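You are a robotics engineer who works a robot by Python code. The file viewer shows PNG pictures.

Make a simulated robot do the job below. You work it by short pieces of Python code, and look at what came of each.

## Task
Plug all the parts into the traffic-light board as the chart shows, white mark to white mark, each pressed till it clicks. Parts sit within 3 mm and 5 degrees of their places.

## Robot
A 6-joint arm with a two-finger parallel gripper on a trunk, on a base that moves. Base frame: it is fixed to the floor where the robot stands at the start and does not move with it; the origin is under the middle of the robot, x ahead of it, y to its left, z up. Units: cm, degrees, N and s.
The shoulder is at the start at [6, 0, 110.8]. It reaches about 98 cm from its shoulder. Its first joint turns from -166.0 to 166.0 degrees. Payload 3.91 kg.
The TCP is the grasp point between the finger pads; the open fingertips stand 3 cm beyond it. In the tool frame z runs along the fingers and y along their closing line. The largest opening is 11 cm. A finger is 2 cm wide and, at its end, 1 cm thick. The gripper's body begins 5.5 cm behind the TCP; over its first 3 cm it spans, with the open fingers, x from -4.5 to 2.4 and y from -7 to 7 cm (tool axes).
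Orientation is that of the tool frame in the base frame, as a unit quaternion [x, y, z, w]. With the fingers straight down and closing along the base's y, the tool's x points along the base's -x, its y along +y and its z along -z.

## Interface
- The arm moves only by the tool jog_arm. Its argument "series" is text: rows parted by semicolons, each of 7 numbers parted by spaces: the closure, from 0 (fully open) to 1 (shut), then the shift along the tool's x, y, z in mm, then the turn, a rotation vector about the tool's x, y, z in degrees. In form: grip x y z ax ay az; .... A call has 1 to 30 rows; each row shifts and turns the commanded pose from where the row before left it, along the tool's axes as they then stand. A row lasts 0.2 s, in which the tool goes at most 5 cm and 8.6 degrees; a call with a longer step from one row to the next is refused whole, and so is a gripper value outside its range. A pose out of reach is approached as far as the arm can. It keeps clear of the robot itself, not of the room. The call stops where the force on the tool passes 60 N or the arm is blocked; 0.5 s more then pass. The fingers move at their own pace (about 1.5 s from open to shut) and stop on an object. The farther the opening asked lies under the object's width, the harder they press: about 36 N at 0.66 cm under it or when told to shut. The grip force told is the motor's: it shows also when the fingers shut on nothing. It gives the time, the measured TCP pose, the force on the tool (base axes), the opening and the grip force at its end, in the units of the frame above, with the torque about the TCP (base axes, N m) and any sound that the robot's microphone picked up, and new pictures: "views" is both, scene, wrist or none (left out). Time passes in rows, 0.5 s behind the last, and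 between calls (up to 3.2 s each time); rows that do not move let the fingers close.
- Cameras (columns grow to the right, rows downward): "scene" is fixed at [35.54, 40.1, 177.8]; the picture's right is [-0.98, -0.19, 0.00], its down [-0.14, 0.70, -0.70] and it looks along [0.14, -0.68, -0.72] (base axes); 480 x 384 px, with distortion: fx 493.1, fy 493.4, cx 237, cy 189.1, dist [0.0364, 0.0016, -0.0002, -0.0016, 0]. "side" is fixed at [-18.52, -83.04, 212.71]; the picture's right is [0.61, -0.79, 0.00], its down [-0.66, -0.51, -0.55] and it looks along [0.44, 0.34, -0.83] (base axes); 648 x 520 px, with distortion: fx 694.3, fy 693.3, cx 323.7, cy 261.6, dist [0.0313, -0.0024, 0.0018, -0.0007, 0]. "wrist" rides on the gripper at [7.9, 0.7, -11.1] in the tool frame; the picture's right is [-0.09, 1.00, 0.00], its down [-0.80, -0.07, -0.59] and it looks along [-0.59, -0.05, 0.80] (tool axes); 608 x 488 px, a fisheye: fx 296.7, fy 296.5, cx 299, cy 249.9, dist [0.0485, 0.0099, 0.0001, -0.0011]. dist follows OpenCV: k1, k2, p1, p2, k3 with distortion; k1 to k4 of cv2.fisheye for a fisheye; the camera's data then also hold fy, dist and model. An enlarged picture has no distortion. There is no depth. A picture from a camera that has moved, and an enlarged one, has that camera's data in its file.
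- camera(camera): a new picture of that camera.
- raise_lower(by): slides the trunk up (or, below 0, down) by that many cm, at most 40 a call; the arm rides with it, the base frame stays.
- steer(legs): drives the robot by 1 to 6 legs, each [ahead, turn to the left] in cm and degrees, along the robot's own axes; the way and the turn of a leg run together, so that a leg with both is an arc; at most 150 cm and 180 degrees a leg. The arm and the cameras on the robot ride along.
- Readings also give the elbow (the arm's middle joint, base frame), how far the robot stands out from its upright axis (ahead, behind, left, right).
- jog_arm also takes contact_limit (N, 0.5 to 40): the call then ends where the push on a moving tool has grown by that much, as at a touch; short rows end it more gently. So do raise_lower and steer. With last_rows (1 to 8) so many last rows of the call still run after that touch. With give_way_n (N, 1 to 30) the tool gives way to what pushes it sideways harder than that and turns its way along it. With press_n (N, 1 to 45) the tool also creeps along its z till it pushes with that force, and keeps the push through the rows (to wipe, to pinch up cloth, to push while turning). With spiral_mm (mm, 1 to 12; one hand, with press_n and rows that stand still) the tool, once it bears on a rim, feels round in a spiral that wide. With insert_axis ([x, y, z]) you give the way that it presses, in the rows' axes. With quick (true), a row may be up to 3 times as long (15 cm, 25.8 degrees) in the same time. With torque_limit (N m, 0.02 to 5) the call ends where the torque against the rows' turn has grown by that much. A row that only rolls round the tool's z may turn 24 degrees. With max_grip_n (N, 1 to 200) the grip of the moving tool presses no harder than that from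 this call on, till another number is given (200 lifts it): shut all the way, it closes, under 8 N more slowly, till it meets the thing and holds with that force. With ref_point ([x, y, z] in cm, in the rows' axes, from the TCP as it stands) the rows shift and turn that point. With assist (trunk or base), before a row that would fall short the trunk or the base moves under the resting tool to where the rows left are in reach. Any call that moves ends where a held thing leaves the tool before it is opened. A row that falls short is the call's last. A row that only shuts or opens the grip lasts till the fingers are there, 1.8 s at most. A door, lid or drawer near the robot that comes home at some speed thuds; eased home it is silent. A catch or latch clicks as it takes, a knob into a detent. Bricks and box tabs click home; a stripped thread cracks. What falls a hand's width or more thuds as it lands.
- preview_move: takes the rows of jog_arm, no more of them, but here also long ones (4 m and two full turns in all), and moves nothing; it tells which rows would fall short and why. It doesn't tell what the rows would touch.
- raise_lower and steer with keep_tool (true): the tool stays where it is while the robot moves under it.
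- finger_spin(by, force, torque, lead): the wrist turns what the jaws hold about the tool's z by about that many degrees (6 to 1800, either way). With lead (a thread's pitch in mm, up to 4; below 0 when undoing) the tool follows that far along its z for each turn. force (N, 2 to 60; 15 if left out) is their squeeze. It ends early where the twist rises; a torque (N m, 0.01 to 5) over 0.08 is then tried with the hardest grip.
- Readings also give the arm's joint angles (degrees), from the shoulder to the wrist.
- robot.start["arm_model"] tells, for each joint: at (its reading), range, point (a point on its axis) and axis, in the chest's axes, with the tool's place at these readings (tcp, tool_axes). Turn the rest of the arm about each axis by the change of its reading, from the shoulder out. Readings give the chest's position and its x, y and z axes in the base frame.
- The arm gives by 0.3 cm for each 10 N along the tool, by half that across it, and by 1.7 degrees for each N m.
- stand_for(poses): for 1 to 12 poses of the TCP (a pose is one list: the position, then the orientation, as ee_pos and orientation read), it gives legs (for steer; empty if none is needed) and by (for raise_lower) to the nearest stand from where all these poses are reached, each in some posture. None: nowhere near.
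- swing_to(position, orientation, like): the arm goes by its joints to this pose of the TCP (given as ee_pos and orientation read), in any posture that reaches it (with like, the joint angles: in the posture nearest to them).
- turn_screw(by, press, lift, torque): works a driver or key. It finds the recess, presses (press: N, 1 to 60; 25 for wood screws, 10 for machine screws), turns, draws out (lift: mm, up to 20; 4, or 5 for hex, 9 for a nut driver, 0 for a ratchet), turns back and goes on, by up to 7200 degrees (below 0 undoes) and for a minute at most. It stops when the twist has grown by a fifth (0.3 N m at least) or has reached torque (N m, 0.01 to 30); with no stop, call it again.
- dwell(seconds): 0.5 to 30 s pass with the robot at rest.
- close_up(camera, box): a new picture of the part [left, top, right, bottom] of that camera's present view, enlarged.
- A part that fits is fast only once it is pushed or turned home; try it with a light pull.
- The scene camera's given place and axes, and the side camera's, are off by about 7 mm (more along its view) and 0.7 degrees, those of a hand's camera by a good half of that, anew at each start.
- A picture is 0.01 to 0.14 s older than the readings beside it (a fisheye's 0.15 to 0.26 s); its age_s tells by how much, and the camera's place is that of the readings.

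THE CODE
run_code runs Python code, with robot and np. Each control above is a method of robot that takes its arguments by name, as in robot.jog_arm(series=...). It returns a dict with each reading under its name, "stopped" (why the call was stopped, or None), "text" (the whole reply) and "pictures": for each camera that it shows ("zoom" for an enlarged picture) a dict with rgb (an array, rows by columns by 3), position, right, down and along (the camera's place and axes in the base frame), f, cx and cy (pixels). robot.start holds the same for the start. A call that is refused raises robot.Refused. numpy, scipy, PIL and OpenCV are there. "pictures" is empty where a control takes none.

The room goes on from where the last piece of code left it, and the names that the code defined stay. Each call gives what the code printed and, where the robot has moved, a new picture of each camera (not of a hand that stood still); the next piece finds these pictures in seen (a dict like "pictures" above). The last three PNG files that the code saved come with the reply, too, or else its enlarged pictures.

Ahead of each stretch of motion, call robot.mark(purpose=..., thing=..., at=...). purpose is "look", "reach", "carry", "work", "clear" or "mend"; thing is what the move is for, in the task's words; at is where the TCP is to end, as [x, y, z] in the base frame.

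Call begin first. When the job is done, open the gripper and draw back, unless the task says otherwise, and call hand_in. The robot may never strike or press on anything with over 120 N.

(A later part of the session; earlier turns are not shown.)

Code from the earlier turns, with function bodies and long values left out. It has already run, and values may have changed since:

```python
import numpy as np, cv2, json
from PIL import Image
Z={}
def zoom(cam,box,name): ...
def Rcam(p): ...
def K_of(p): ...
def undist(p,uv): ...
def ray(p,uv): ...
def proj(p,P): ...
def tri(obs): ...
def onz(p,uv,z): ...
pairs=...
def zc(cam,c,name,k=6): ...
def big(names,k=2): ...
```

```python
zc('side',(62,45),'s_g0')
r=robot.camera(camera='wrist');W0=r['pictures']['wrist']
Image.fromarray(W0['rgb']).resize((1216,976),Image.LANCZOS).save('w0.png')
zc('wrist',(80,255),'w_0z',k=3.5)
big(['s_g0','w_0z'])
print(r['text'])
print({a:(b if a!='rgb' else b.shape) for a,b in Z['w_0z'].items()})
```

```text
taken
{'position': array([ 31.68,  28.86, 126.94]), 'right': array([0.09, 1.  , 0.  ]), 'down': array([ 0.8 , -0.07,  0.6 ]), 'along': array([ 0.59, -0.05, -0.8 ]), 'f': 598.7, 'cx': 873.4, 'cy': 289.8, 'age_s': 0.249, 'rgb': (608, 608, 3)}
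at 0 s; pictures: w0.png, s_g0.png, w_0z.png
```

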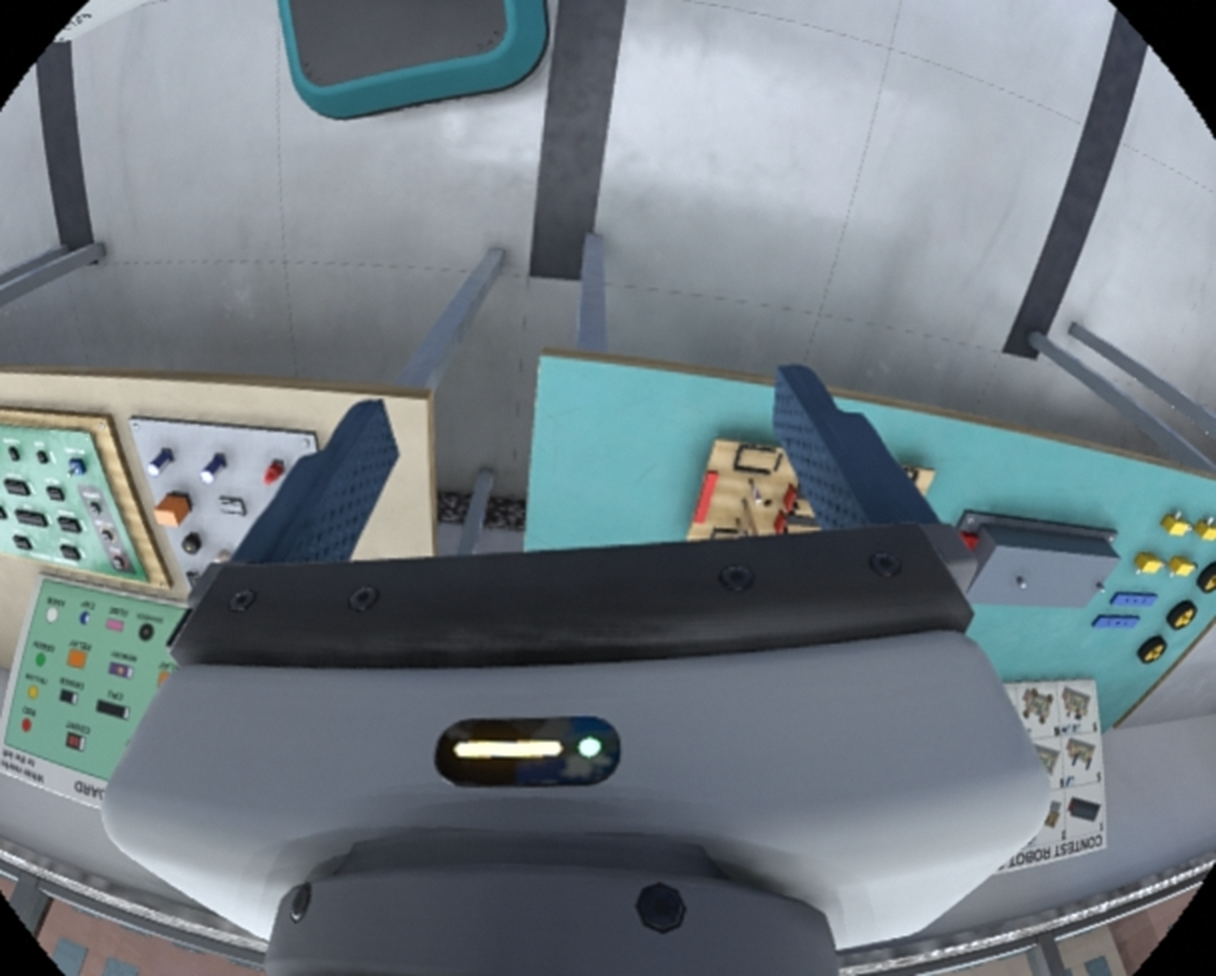

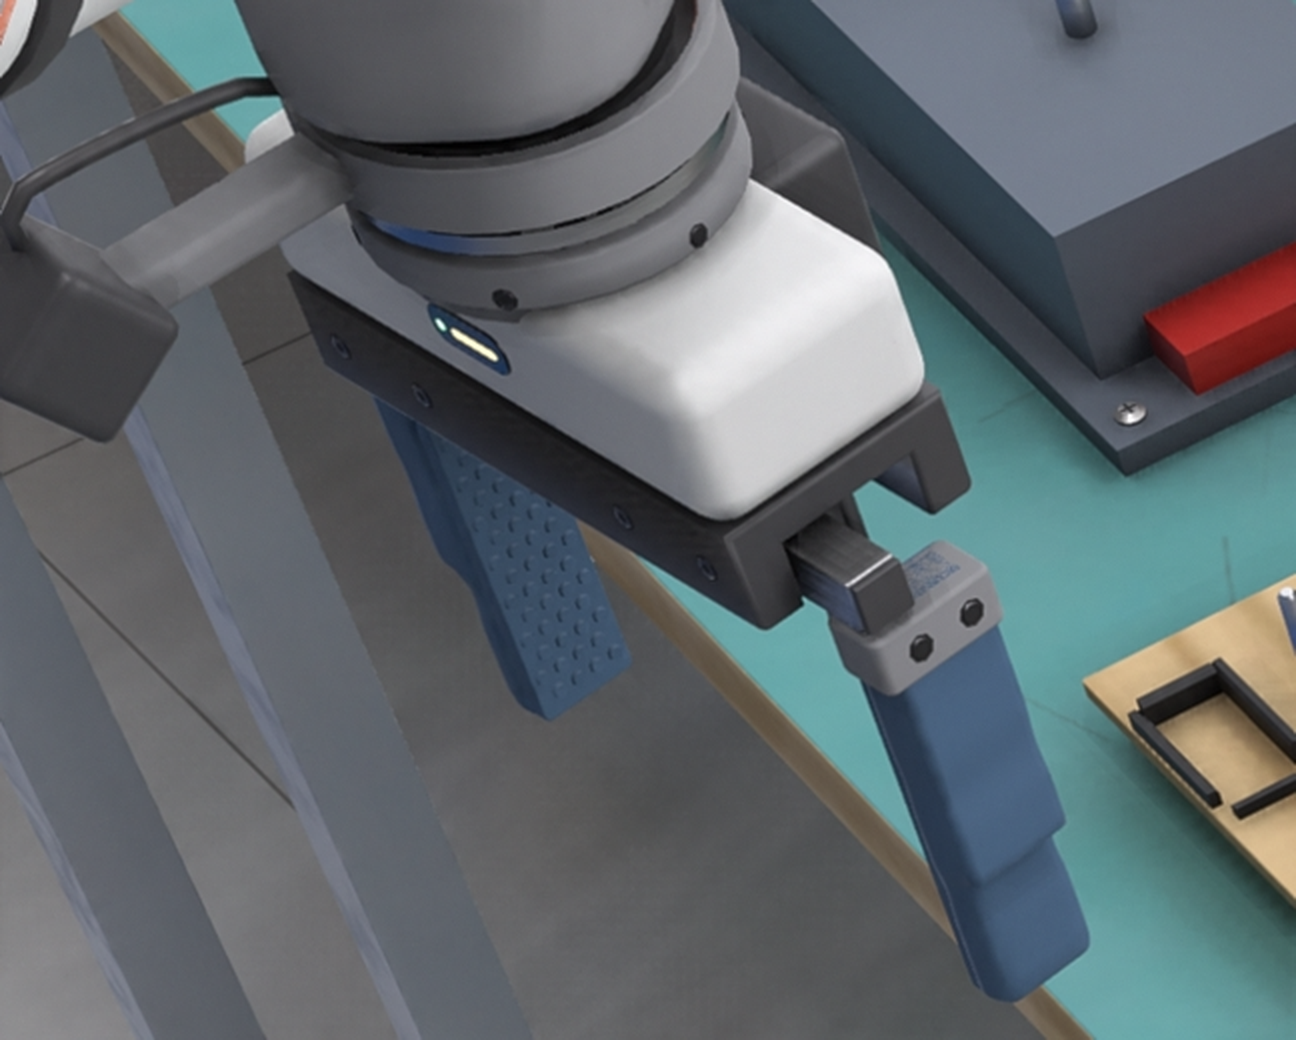

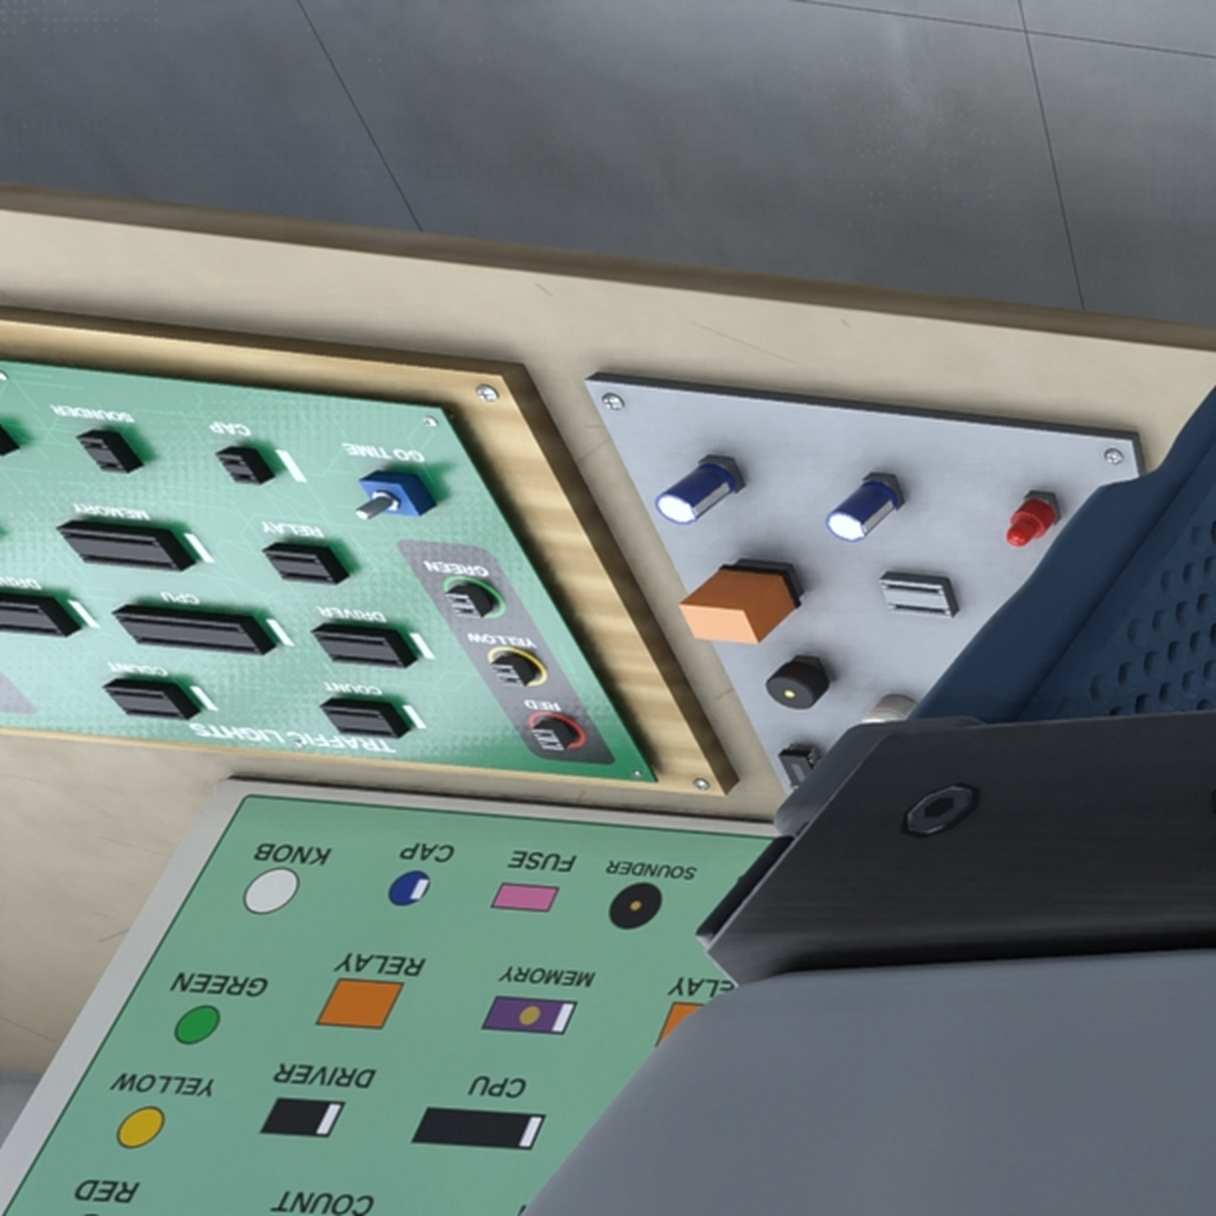

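```python
S0={k:robot.start['pictures'][k] for k in ['side','scene','wrist']}
scr={}
for k,o in pairs.items():
    scr[k]={ 'side':proj(S0['side'],onz(Z[o[0][0]],o[0][1],80.5))[0], 'scene':proj(S0['scene'],onz(Z[o[1][0]],o[1][1],80.5))[0]}
extra={'P_a':((273,51),(64,259)),'P_b':((89,180),(279,334)),'P_c':((367,453),(411,91)),'P_d':((555,299),(221,39)),'P_e':((221,310),(348,202))}
for k,(a,b) in extra.items():
    scr[k]={'side':proj(S0['side'],onz(Z['board_side'],a,81))[0],'scene':proj(S0['scene'],onz(Z['board_scene'],b,81))[0]}
def crop(p,c,h,k):
    M=np.array([[k,0,-(c[0]-h)*k],[0,k,-(c[1]-h)*k]],float)
    return cv2.warpAffine(p['rgb'],M,(2*h*k,2*h*k),flags=cv2.INTER_CUBIC)
def sheet(tiles,n,name):
    h,w=tiles[0].shape[:2];rows=(len(tiles)+n-1)//n
    S=np.zeros((rows*h,n*w,3),np.uint8)
    for i,t in enumerate(tiles): S[i//n*h:i//n*h+h,i%n*w:i%n*w+w]=t
    Image.fromarray(S).save(name+'.png')
def zq(cam,c,k=6):
    W,H={'side':(648,520),'scene':(480,384),'wrist':(608,488)}[cam]
    w,h=W/k,H/k
    l=int(round(min(max(c[0]-w/2,0),W-w)));t=int(round(min(max(c[1]-h/2,0),H-h)))
    return robot.close_up(camera=cam,box=[l,t,l+int(round(w)),t+int(round(h))])['pictures']['zoom']
SZ={}
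for cam in ['side','scene']:
    T=[]
    for k in scr:
        p=zq(cam,scr[k][cam]);c=proj(p,onz(S0[cam],scr[k][cam],80.5))[0]
        c=np.round(c);SZ[cam,k]=(p,c)
        t=crop(p,c,20,5);cv2.putText(t,k,(2,14),0,0.5,(255,0,0),1)
        for a in range(0,200,50):
            cv2.line(t,(a,195),(a,199),(255,0,0));cv2.line(t,(0,a),(4,a),(255,0,0))
        T.append(t)
    sheet(T,6,'scr_'+cam)
print(p['f'],p['rgb'].shape)
```

```text
2957.1 (384, 480, 3)
at 0 s; pictures: scr_side.png, scr_scene.png
```

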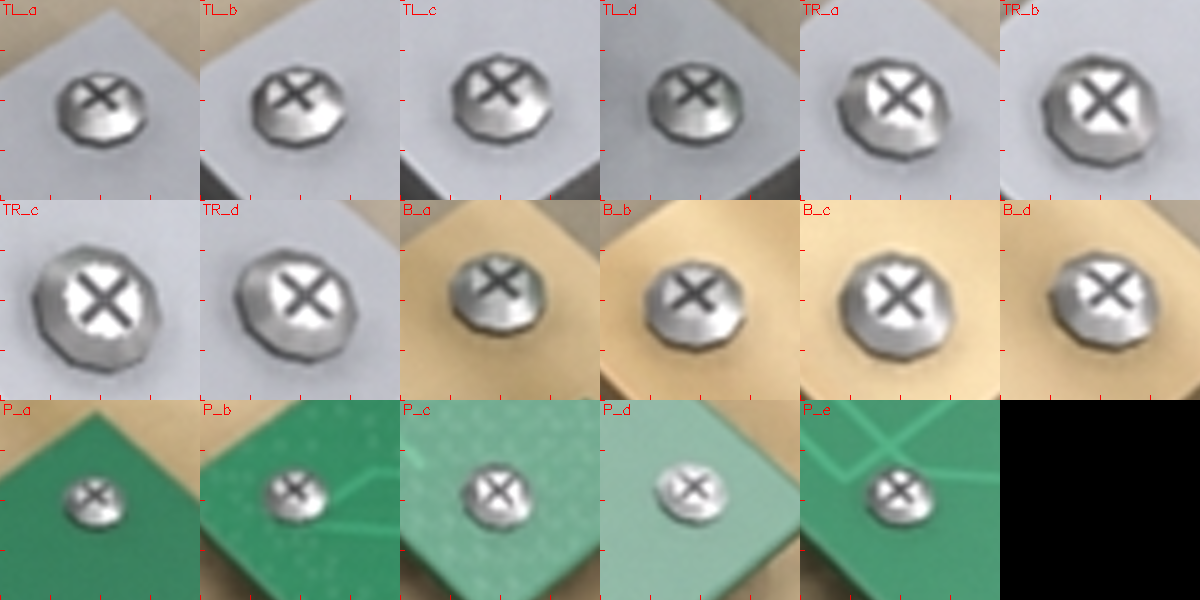

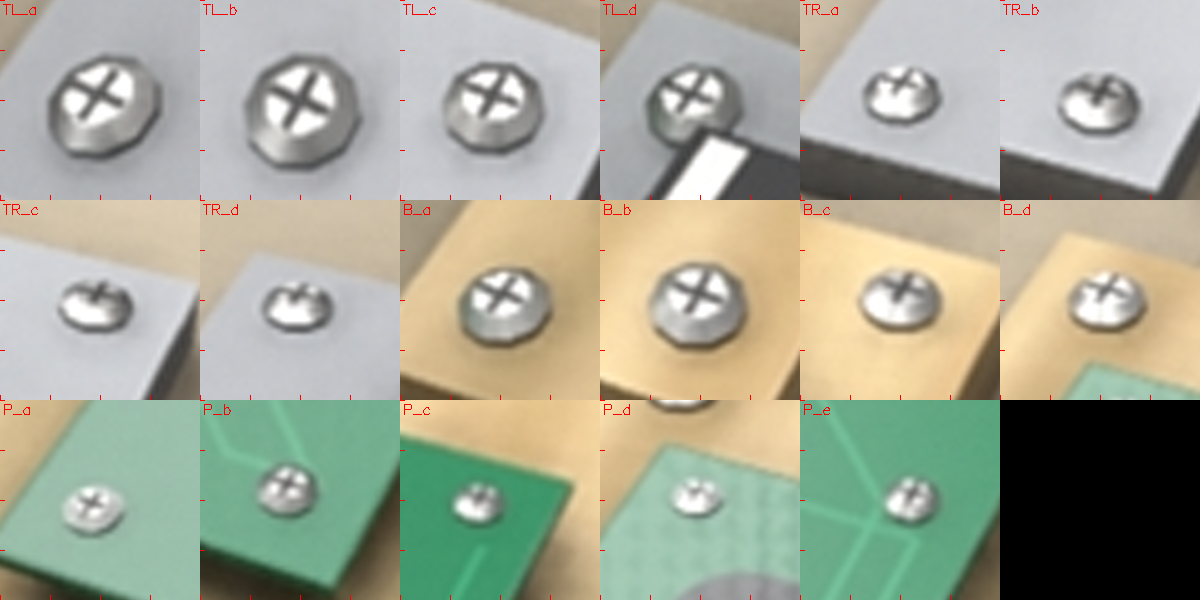

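```python
from scipy.optimize import least_squares
from scipy.spatial.transform import Rotation as Rot
names=list(scr)
cl={'side':[(100,95),(295,90),(499,86),(696,89),(901,98),(1104,102),(104,300),(306,297),(497,281),(693,293),(900,296),(1109,290),(95,495),(295,489),(499,491),(694,486),(900,490)],
'scene':[(97,97),(302,102),(494,97),(689,94),(901,85),(1100,91),(97,294),(298,294),(501,295),(699,294),(902,287),(1106,288),(91,502),(287,484),(479,496),(695,490),(912,493)]}
OBS=[] # (cam, pic, name, uv, sigma_px)
for cam in cl:
    for i,k in enumerate(names):
        p,c=SZ[cam,k];x,y=cl[cam][i];x-=i%6*200;y-=i//6*200
        OBS.append((cam,p,k,c-20+np.array([x,y])/5,0.4))
for k,uv in {'TL_b':(1114,457),'TL_c':(612,402),'B_b':(487,393),'P_b':(429,422),'B_a':(701,785)}.items():
    OBS.append(('wrist',Z['w_0z'],k,np.array(uv)/2-0.25,1.5))
def corr(p,x):
    # x: shift(3, cm) and turn (3, deg) in the camera's own axes
    R=Rcam(p);u,_,vt=np.linalg.svd(R);R=u@vt
    q=dict(p);q['position']=np.array(p['position'])+x[:3]@R
    R2=Rot.from_rotvec(np.radians(x[3:6])).as_matrix().T@R
    q['right'],q['down'],q['along']=R2;return q
def fitfree():
    X0=np.array([tri([(p,uv) for c,p,k,uv,s in OBS if k==n and c!='wrist'])[0] for n in names])
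    def f(x):
        C={'side':x[:6],'scene':x[6:12],'wrist':x[12:18]};X=x[18:].reshape(-1,3);r=[]
        for c,p,k,uv,s in OBS: r+=list((proj(corr(p,C[c]),X[names.index(k)])[0]-uv)/s)
        r+=list(x[:12]/np.array([.5,.5,.8,.5,.5,.5]*2))+list(x[12:18]/np.array([.25,.25,.4,.25,.25,.25]))
        for g in [range(0,8),range(8,12),range(12,17)]:
            z=X[list(g),2];r+=list((z-z.mean())/0.01)
        return np.array(r)
    s=least_squares(f,np.r_[np.zeros(18),X0.ravel()]);return s
s=fitfree();print(s.x[:18].reshape(3,6));X=s.x[18:].reshape(-1,3)
print(np.round(s.fun[:2*len(OBS)].reshape(-1,2).T,1))
c0=X[8:12].mean(0);v=(X[8]+X[9]-X[10]-X[11]);yaw=np.degrees(np.arctan2(v[1],v[0]))-90;print(c0,yaw)
Rt=Rot.from_euler('z',yaw,degrees=True).as_matrix()
for n,x in zip(names,X):print(n,x,(x-c0)@Rt)
```

```text
[[ 0.08  0.32  0.1  -0.21 -0.22  0.11]
 [ 0.04  0.36  0.2   0.47  0.09  0.67]
 [ 0.01  0.12 -0.18 -0.05 -0.   -0.18]]
[[-0.2 -0.3  0.1  0.2 -0.6  0.1 -0.  -0.2  0.2 -0.  -0.1  0.2  0.2 -0.1  0.3  0.1  0.1 -0.  -0.7  0.1  0.2 -0.4  0.3 -0.1 -0.4  0.4  0.2 -0.4  0.1  0.1  0.4
   0.4 -0.1 -0.   0.2 -0.2 -0.6  0.2  0.6]
 [-0.1  1.1 -0.1 -0.2  0.1 -0.2  0.   0.2 -0.4 -0.3  0.3 -0.  -0.  -0.6 -0.2  0.2  0.1 -0.2  0.   0.1  0.2 -1.1  0.   0.  -0.1  0.1 -0.1  0.2  0.3  0.3 -0.4
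   0.3  0.3  0.2  0.1  0.   0.2 -0.1  0.2]]
[ 58.75 -48.19  81.41] -12.33549078489284
TL_a [80.15 -6.85 81.  ] [12.07 44.95 -0.41]
TL_b [56.59 -1.69 81.01] [-12.05  44.97  -0.4 ]
TL_c [ 52.07 -22.33  81.  ] [-12.05  23.84  -0.4 ]
TL_d [ 75.64 -27.5   81.  ] [12.08 23.83 -0.4 ]
TR_a [ 65.44 -74.06  81.  ] [ 12.07 -23.84  -0.41]
TR_b [ 41.89 -68.89  81.  ] [-12.05 -23.82  -0.41]
TR_c [ 37.37 -89.54  81.  ] [-12.06 -44.96  -0.4 ]
TR_d [ 60.92 -94.71  81.  ] [ 12.06 -44.98  -0.4 ]
B_a [ 74.59 -32.16  81.41] [12.05 19.04 -0.  ]
B_b [ 51.04 -27.01  81.41] [-12.05  19.05  -0.  ]
B_c [ 42.91 -64.22  81.41] [-12.05 -19.04   0.  ]
B_d [ 66.46 -69.38  81.41] [ 12.05 -19.05   0.  ]
P_a [ 72.85 -34.15  82.07] [10.77 16.73  0.66]
P_b [ 51.83 -29.53  82.06] [-10.74  16.75   0.66]
P_c [ 44.66 -62.26  82.07] [-10.76 -16.75   0.66]
P_d [ 65.7  -66.86  82.07] [ 10.77 -16.75   0.66]
P_e [ 48.24 -45.89  82.07] [-10.75   0.     0.66]
at 0 s; pictures: none, as the robot has not moved
```

```python
CC={'side':s.x[:6].copy(),'scene':s.x[6:12].copy()}
c0T=c0.copy();RtT=Rt.copy()
def toT(p):
    q=dict(p);q['position']=(p['position']-c0T)@RtT
    for a in ['right','down','along']:q[a]=p[a]@RtT
    return q
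SCR={n:(x-c0)@Rt for n,x in zip(names,X)}
def mosaic(cam,box):
    W,H={'side':(648,520),'scene':(480,384)}[cam];w,h=W//6,int(round(H/6))
    tiles=[]
    for t in np.linspace(box[1],box[3]-h,int(np.ceil((box[3]-box[1]-h)/(h*0.9)))+1):
        for l in np.linspace(box[0],box[2]-w,int(np.ceil((box[2]-box[0]-w)/(w*0.9)))+1):
            tiles.append(robot.close_up(camera=cam,box=[int(l),int(t),int(l)+w,int(t)+h])['pictures']['zoom'])
    return [toT(corr(p,CC[cam])) for p in tiles]
MOS={'side':mosaic('side',[240,130,630,480]),'scene':mosaic('scene',[65,90,320,380])}
def sample(tiles,P):
    # colours at the 3D points P (table frame)
    if isinstance(tiles,dict):tiles=[tiles]
    sh=P.shape[:-1];P=P.reshape(-1,3);out=np.zeros((len(P),3),np.float32);best=np.zeros(len(P))
    for p in tiles:
        if p.get('model'): uv=proj(p,P)
        else:
            c=(P-p['position'])@Rcam(p).T;uv=c[:,:2]/c[:,2:]*p['f']+[p['cx'],p['cy']]
        H,W=p['rgb'].shape[:2]
        m=np.minimum(np.minimum(uv[:,0],W-1-uv[:,0]),np.minimum(uv[:,1],H-1-uv[:,1]))
        k=m>best
        if k.any():
            u=uv[k].astype(np.float32);n=len(u);pad=(-n)%1000
            u=np.r_[u,np.zeros((pad,2),np.float32)].reshape(-1,1000,2)
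            out[k]=cv2.remap(p['rgb'],u[...,0],u[...,1],cv2.INTER_CUBIC).reshape(-1,3)[:n];best[k]=m[k]
    return out.reshape(*sh,3)
def ortho(tiles,u0,v0,z,hu,hv,res=0.02,grid=None):
    # picture: up = +u, left = +v
    us=u0+hu-np.arange(int(2*hu/res))*res;vs=v0+hv-np.arange(int(2*hv/res))*res
    U,V=np.meshgrid(us,vs,indexing='ij');im=sample(tiles,np.stack([U,V,np.full_like(U,z)],-1)).clip(0,255).astype(np.uint8).copy()
    if grid:
        for a in np.arange(np.ceil((u0-hu)/grid),(u0+hu)/grid)*grid:
            y=int(round((u0+hu-a)/res));cv2.line(im,(0,y),(10,y),(255,0,0));cv2.putText(im,'%g'%a,(12,y+4),0,0.4,(255,0,0))
        for a in np.arange(np.ceil((v0-hv)/grid),(v0+hv)/grid)*grid:
            x=int(round((v0+hv-a)/res));cv2.line(im,(x,0),(x,10),(255,0,0));cv2.putText(im,'%g'%a,(x-8,22),0,0.4,(255,0,0))
    return im
print(len(MOS['side']),len(MOS['scene']))
Image.fromarray(ortho(MOS['side'],0,0,1.05,12.5,19,0.025,2)).save('o1.png')
Image.fromarray(ortho(MOS['scene'],0,0,1.05,12.5,19,0.025,2)).save('o2.png')
```

```text
20 20
at 0 s; pictures: o1.png, o2.png
```

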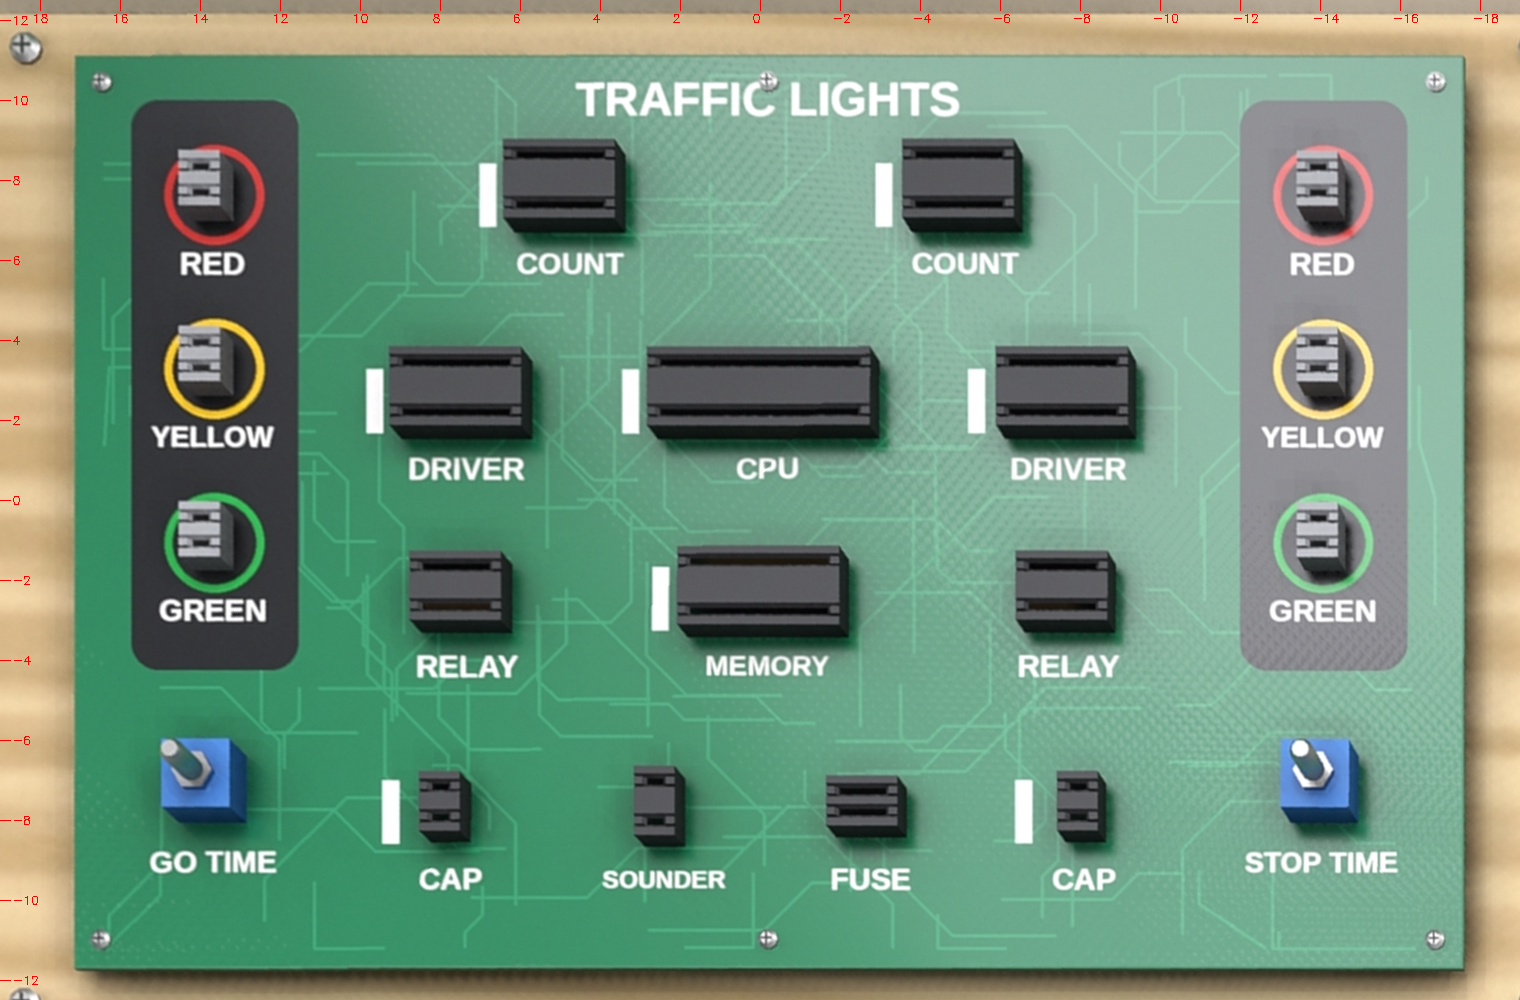

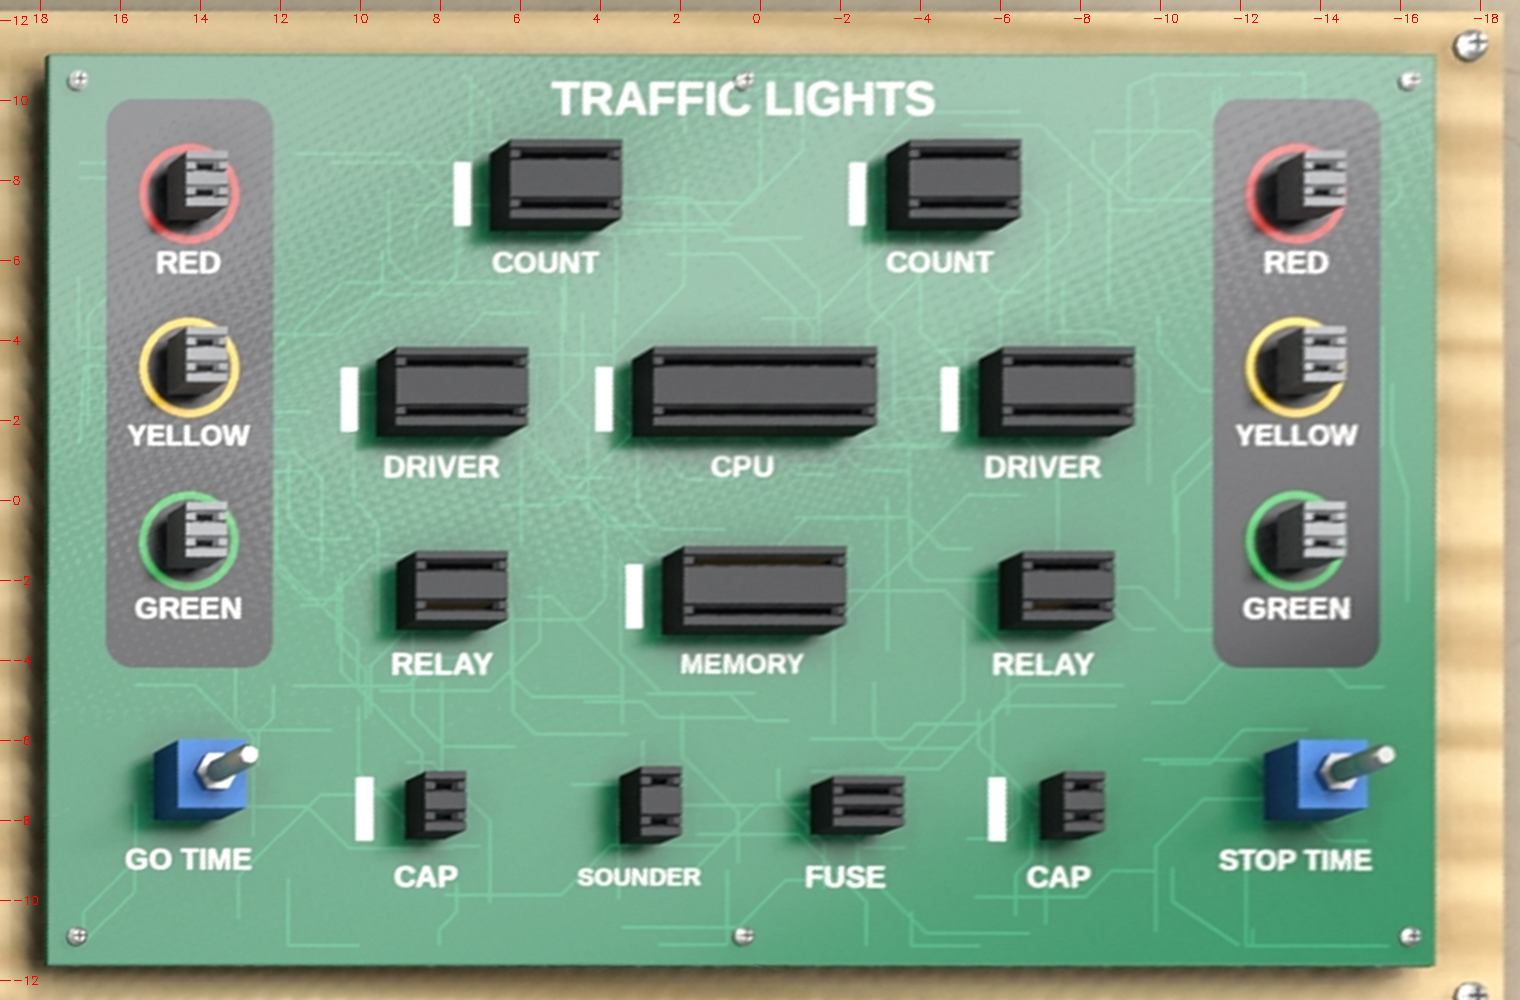

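```python
def gray(a): return a.astype(np.float32).mean(-1)
def patch(tiles,u,v,z,hu,hv,res=0.015):
    U,V=np.meshgrid(u+np.arange(hu,-hu-1e-6,-res),v+np.arange(hv,-hv-1e-6,-res),indexing='ij')
    return sample(tiles,np.stack([U,V,np.full_like(U,z)],-1))
def ncc(a,b):
    a=a-a.mean();b=b-b.mean();return float((a*b).sum()/np.sqrt((a*a).sum()*(b*b).sum()+1e-9))
def findz(u,v,hu,hv,zs,z0):
    # the side view is held fixed (u,v at z0), the scene view slides
    o=MOS['side'][0]['position'];a=gray(patch(MOS['side'],u,v,z0,hu,hv));sc=[]
    for z in zs:
        t=(z-o[2])/(z0-o[2]);uu,vv=o[:2]+t*(np.array([u,v])-o[:2])
        sc.append(ncc(a,gray(patch(MOS['scene'],uu,vv,z,hu,hv))))
    i=int(np.argmax(sc));return round(float(zs[i]),3),round(sc[i],2)
for n,(u,v,hu,hv) in {'text':(10,3,.5,1.5),'gotime':(-9.05,13.7,.4,1.5),'stop':(-9.05,-14,.4,1.5)}.items(): print(n,findz(u,v,hu,hv,np.arange(.4,.7,.01),1.05))
for n,(u,v,hu,hv) in {'redL':(8.05,14.03,.65,.48),'greenL':(-.73,14.03,.65,.48),'redR':(8.05,-13.9,.65,.48),'greenR':(-.73,-13.9,.65,.48),'cap':(-7.5,8,.65,.48),'fuse':(-7.5,-2.55,.55,.85),'relay':(-2.1,7.6,.7,1.1)}.items(): print(n,findz(u,v,hu,hv,np.arange(.95,1.35,.01),1.05))
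Image.fromarray(np.hstack([ortho(MOS[c],0,34.4,0.0,13.5,11.5,0.028,2) for c in MOS])).save('o1.png')
Image.fromarray(np.hstack([ortho(MOS[c],0,-34.4,0.0,13.5,11.5,0.028,2) for c in MOS])).save('o2.png')
```

```text
text (0.55, 0.98)
gotime (0.53, 0.96)
stop (0.55, 0.96)
redL (1.19, 0.92)
greenL (1.18, 0.93)
redR (1.19, 0.91)
greenR (1.18, 0.89)
cap (1.14, 0.92)
fuse (1.15, 0.96)
relay (1.14, 0.97)
at 0 s; pictures: o1.png, o2.png
```

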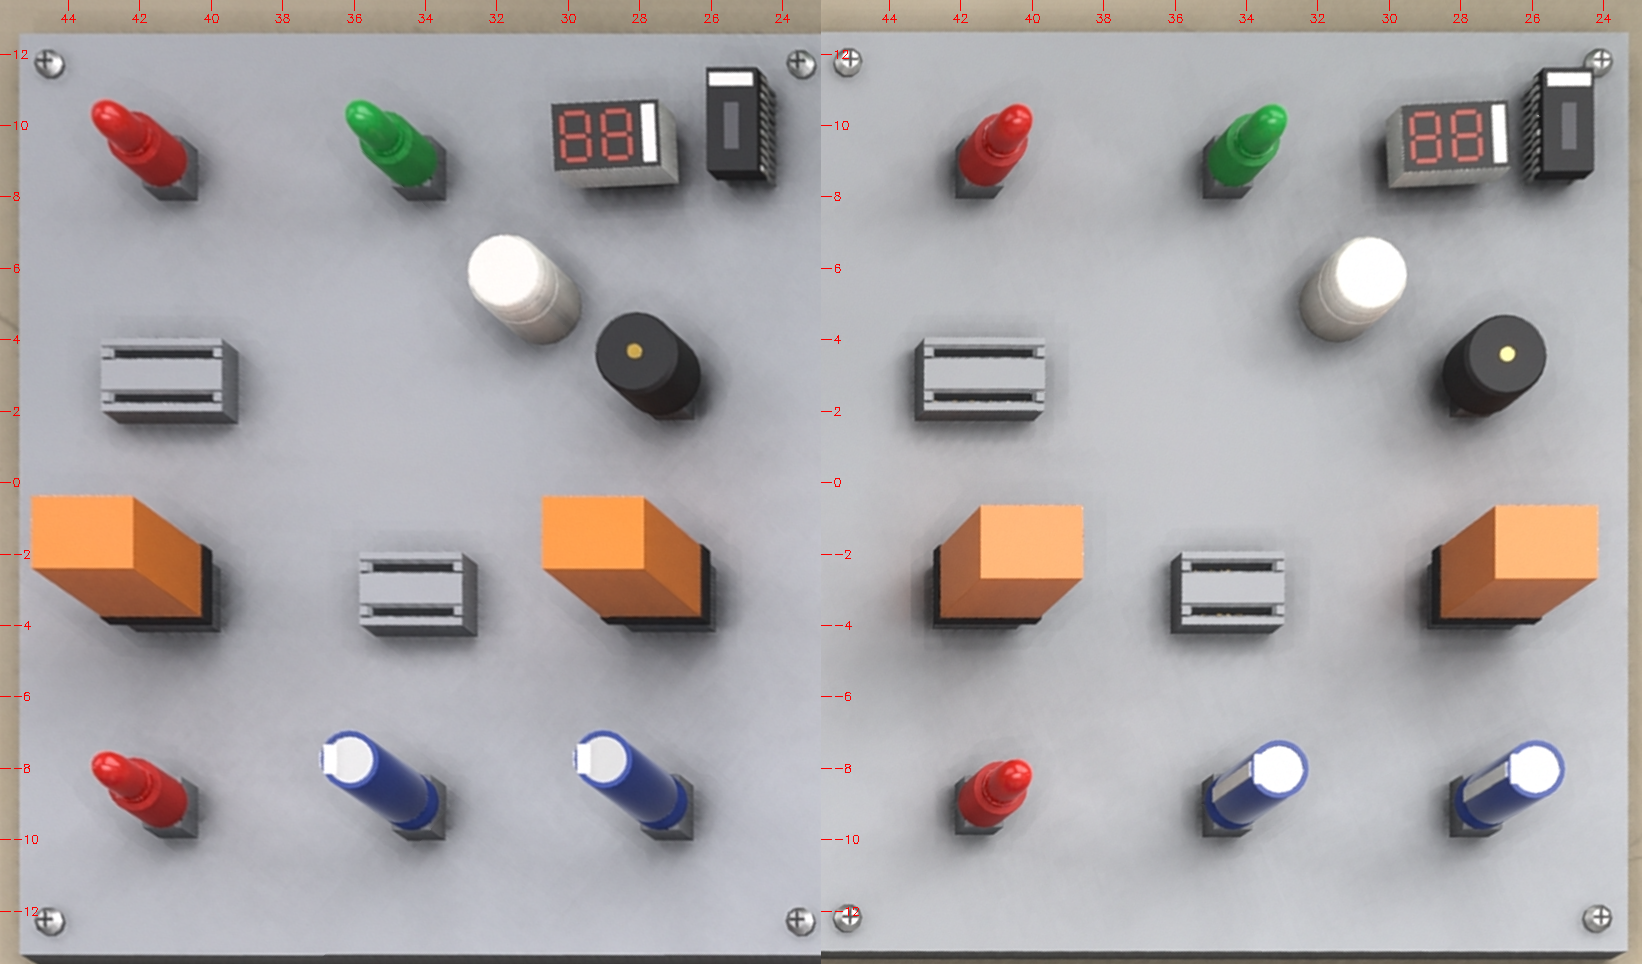

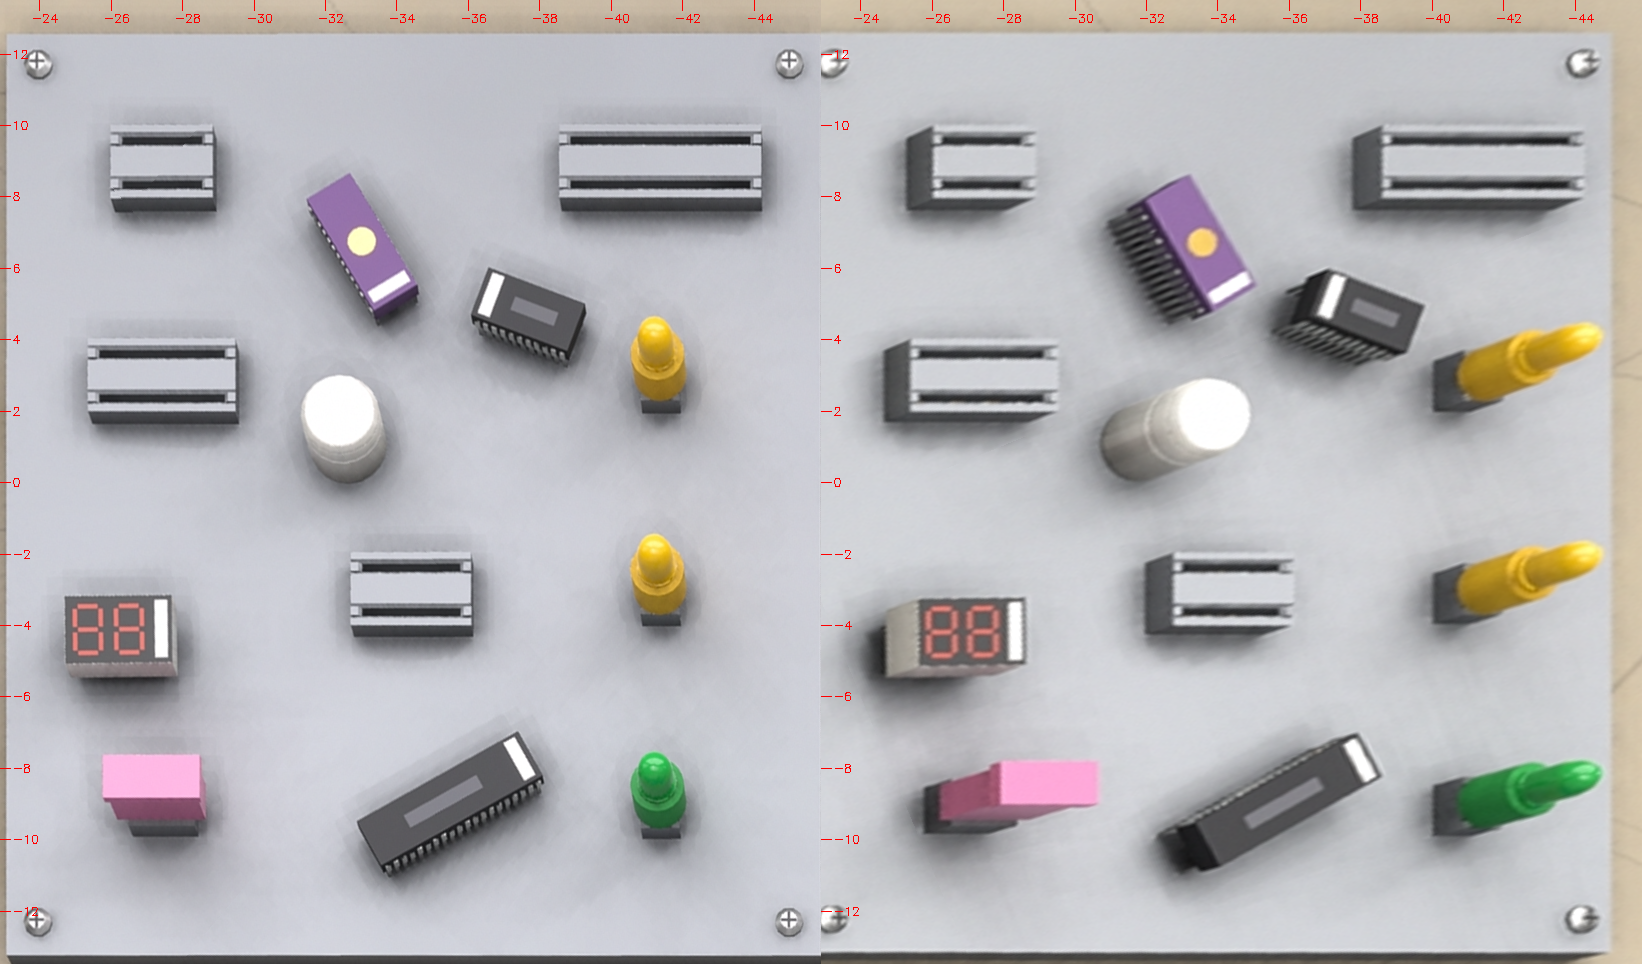

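```python
def px2T(x,y,left):  # from the side half of the tray sheets
    return 13.5-y*0.028,(45.9 if left else -22.9)-x*0.028
raw={'countA':(px2T(606,134,1),.95,1.4),'driverA':(px2T(732,122,1),1.4,.75),'knobA':(px2T(504,271,1),1.1,1.1),'sounder':(px2T(635,351,1),.6,.6),
'relayA':(px2T(82,532,1),1.1,1.5),'relayB':(px2T(593,532,1),1.1,1.5),'capA':(px2T(349,760,1),.8,.8),'capB':(px2T(603,760,1),.8,.8),
'memory':(px2T(361,241,0),1.2,.8),'driverB':(px2T(534,311,0),.7,1.3),'knobB':(px2T(339,411,0),1.1,1.1),'countB':(px2T(118,629,0),.95,1.4),'fuse':(px2T(151,777,0),.7,1.4),'cpu':(px2T(444,801,0),.8,1.4),
'holdL':(px2T(162,375,1),.9,1.6),'holdR':(px2T(162,375,0),.9,2.0)}
TOP={}
for n,((u,v),hu,hv) in raw.items():
    z,sc=findz(u,v,hu,hv,np.arange(-.2,3.4,.02),0.0)
    z,sc=findz(u,v,hu,hv,np.arange(z-.03,z+.03,.005),0.0)
    o=MOS['side'][0]['position'];t=(z-o[2])/(0-o[2]);uu,vv=o[:2]+t*(np.array([u,v])-o[:2])
    TOP[n]=np.array([uu,vv,z]);print(n,TOP[n],sc)
```

```text
countA [ 9.33 28.5   0.7 ] 0.99
driverA [ 9.85 25.18  0.39] 0.87
knobA [ 5.3  31.11  1.08] 0.94
sounder [ 2.99 27.37  1.24] 0.99
relayA [-3.04 41.27  3.23] 0.61
relayB [-3.03 27.33  3.21] 0.46
capA [-8.98 34.4   2.61] 0.7
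capB [-8.99 27.41  2.63] 0.66
memory [  6.52 -33.06   0.4 ] 0.74
driverB [  4.57 -37.89   0.4 ] 0.84
knobB [  1.41 -32.54   1.08] 0.94
countB [ -4.45 -26.33   0.69] 0.97
fuse [ -9.01 -27.43   1.66] 0.82
cpu [ -9.06 -35.37   0.28] 0.46
holdL [ 3.02 41.39 -0.04] 0.95
holdR [  3.   -27.44  -0.01] 0.98
at 0 s; pictures: none, as the robot has not moved
```

```python
from scipy.ndimage import gaussian_filter1d
def outline(sh,x,n=14):
    # rect: x=(u,v,z,yaw,L(along v),W(along u)); circle: x=(u,v,z,D)
    if sh=='c':
        a=np.linspace(0,2*np.pi,4*n,endpoint=False);N=np.c_[np.cos(a),np.sin(a),0*a]
        return x[:3]+N*x[3]/2,N
    t=np.linspace(-.42,.42,n);o=np.ones(n);P=np.r_[np.c_[o*.5,t],np.c_[-o*.5,t],np.c_[t,o*.5],np.c_[t,-o*.5]]*[x[5],x[4]]
    N=np.r_[np.c_[o,0*o],np.c_[-o,0*o],np.c_[0*o,o],np.c_[0*o,-o]]
    c,s_=np.cos(np.radians(x[3])),np.sin(np.radians(x[3]));R=np.array([[c,s_],[-s_,c]])
    return x[:3]+np.c_[P@R,np.zeros(4*n)],np.c_[N@R,np.zeros(4*n)]
def edgefit(sh,x0,views,free,rngs=(.14,.08,.06),sil=False,mask=None):
    x=np.array(x0,float)
    for rng in rngs:
        P,N=outline(sh,x);d=np.arange(-rng-.03,rng+.031,.005);E=[]
        for ti,tl in enumerate(views):
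            o=(tl[0] if isinstance(tl,list) else tl)['position']
            c=sample(tl,P[:,None]+N[:,None]*d[None,:,None]);g=np.linalg.norm(gaussian_filter1d(c,2.5,axis=1,order=1),axis=2)
            g[:,:6]=0;g[:,-6:]=0;i=g.argmax(1);w=np.minimum(g.max(1)/1.5,1)
            facing=((o-P)[:,:2]*N[:,:2]).sum(1)>0
            if sil: w=w*np.where(facing,0.0 if sil==1 else 0.3,1)
            if mask is not None: w=w*mask(ti,P,N)
            E.append((o,P+N*d[i][:,None],w))
        def f(y):
            xx=x.copy();xx[free]=y;P2,N2=outline(sh,xx);r=[]
            for o,Q,w in E:
                Q2=o+(Q-o)*((xx[2]-o[2])/(Q[:,2]-o[2]))[:,None];r.append(((Q2-P2)*N2).sum(1)*w)
            return np.concatenate(r)
        so=least_squares(f,x[free],loss='soft_l1',f_scale=.01);x[free]=so.x
    return x,float(np.median(np.abs(so.fun[so.fun!=0])))
def show(sh,x,views,name='',h=None,px=200):
    h=h or (x[3]/2 if sh=='c' else max(x[4],x[5])/2)+.35;res=2*h/px;T=[]
    for tl in views:
        im=ortho(tl,x[0],x[1],x[2],h+1e-6,h+1e-6,res)[:px,:px].copy()
        for p in outline(sh,x,8)[0]: cv2.circle(im,(int(round((x[1]+h-p[1])/res)),int(round((x[0]+h-p[0])/res))),1,(0,255,255),-1)
        cv2.putText(im,name,(2,12),0,.45,(255,0,0));T.append(im)
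    return np.hstack(T)
VW=[MOS['side'],MOS['scene']]
init={'countA':('r',[9.33,28.5,.7,-3,2.9,1.85]),'countB':('r',[-4.45,-26.33,.7,0,2.9,1.85]),
'driverA':('r',[9.85,25.18,.4,-90,2.9,1.45]),'driverB':('r',[4.57,-37.89,.4,-21,2.9,1.45]),'memory':('r',[6.52,-33.06,.4,121,3.7,1.45]),'cpu':('r',[-9.12,-35.35,.4,-151,5.2,1.45]),
'relayA':('r',[-3.03,41.35,3.2,0,2.8,2.0]),'relayB':('r',[-3.03,27.35,3.2,0,2.8,2.0]),'fuse':('r',[-9.01,-27.43,1.66,0,2.65,1.25]),
'capA':('c',[-9,34.4,2.6,1.55]),'capB':('c',[-9,27.4,2.6,1.55]),'sounder':('c',[3,27.4,1.24,2.15]),'knobA':('c',[5.3,31.11,1.08,1.95]),'knobB':('c',[1.41,-32.54,1.08,1.95])}
PART={};T=[]
for n,(sh,x0) in init.items():
    x,e=edgefit(sh,x0,VW,list(range(len(x0))),sil=2);PART[n]=(sh,x);print(n,x,round(e,3));T.append(show(sh,x,VW,n))
sheet(T,4,'o1')
```

```text
countA [ 9.32 28.57  0.71  2.72  2.86  1.86] 0.003
countB [ -4.45 -26.28   0.7    0.7    2.85   1.85] 0.002
driverA [  9.95  25.2    0.28 -89.8    2.74   1.54] 0.004
driverB [  4.6  -37.79   0.37 -20.49   2.75   1.43] 0.007
memory [  6.59 -33.03   0.38 120.78   3.5    1.42] 0.007
cpu [  -9.06  -35.43    0.41 -150.81    5.04    1.4 ] 0.005
relayA [-2.97 41.36  3.12  0.25  2.78  1.98] 0.003
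relayB [-2.97 27.4   3.11 -0.1   2.79  1.98] 0.005
fuse [ -8.96 -27.42   1.62  -0.23   2.68   1.2 ] 0.002
capA [-8.99 34.44  2.62  1.35] 0.013
capB [-9.03 27.46  2.61  1.41] 0.011
sounder [ 3.   27.4   1.13  2.28] 0.005
knobA [ 5.31 31.1   1.12  1.96] 0.006
knobB [  1.42 -32.56   1.1    1.99] 0.007
at 0 s; pictures: o1.png
```

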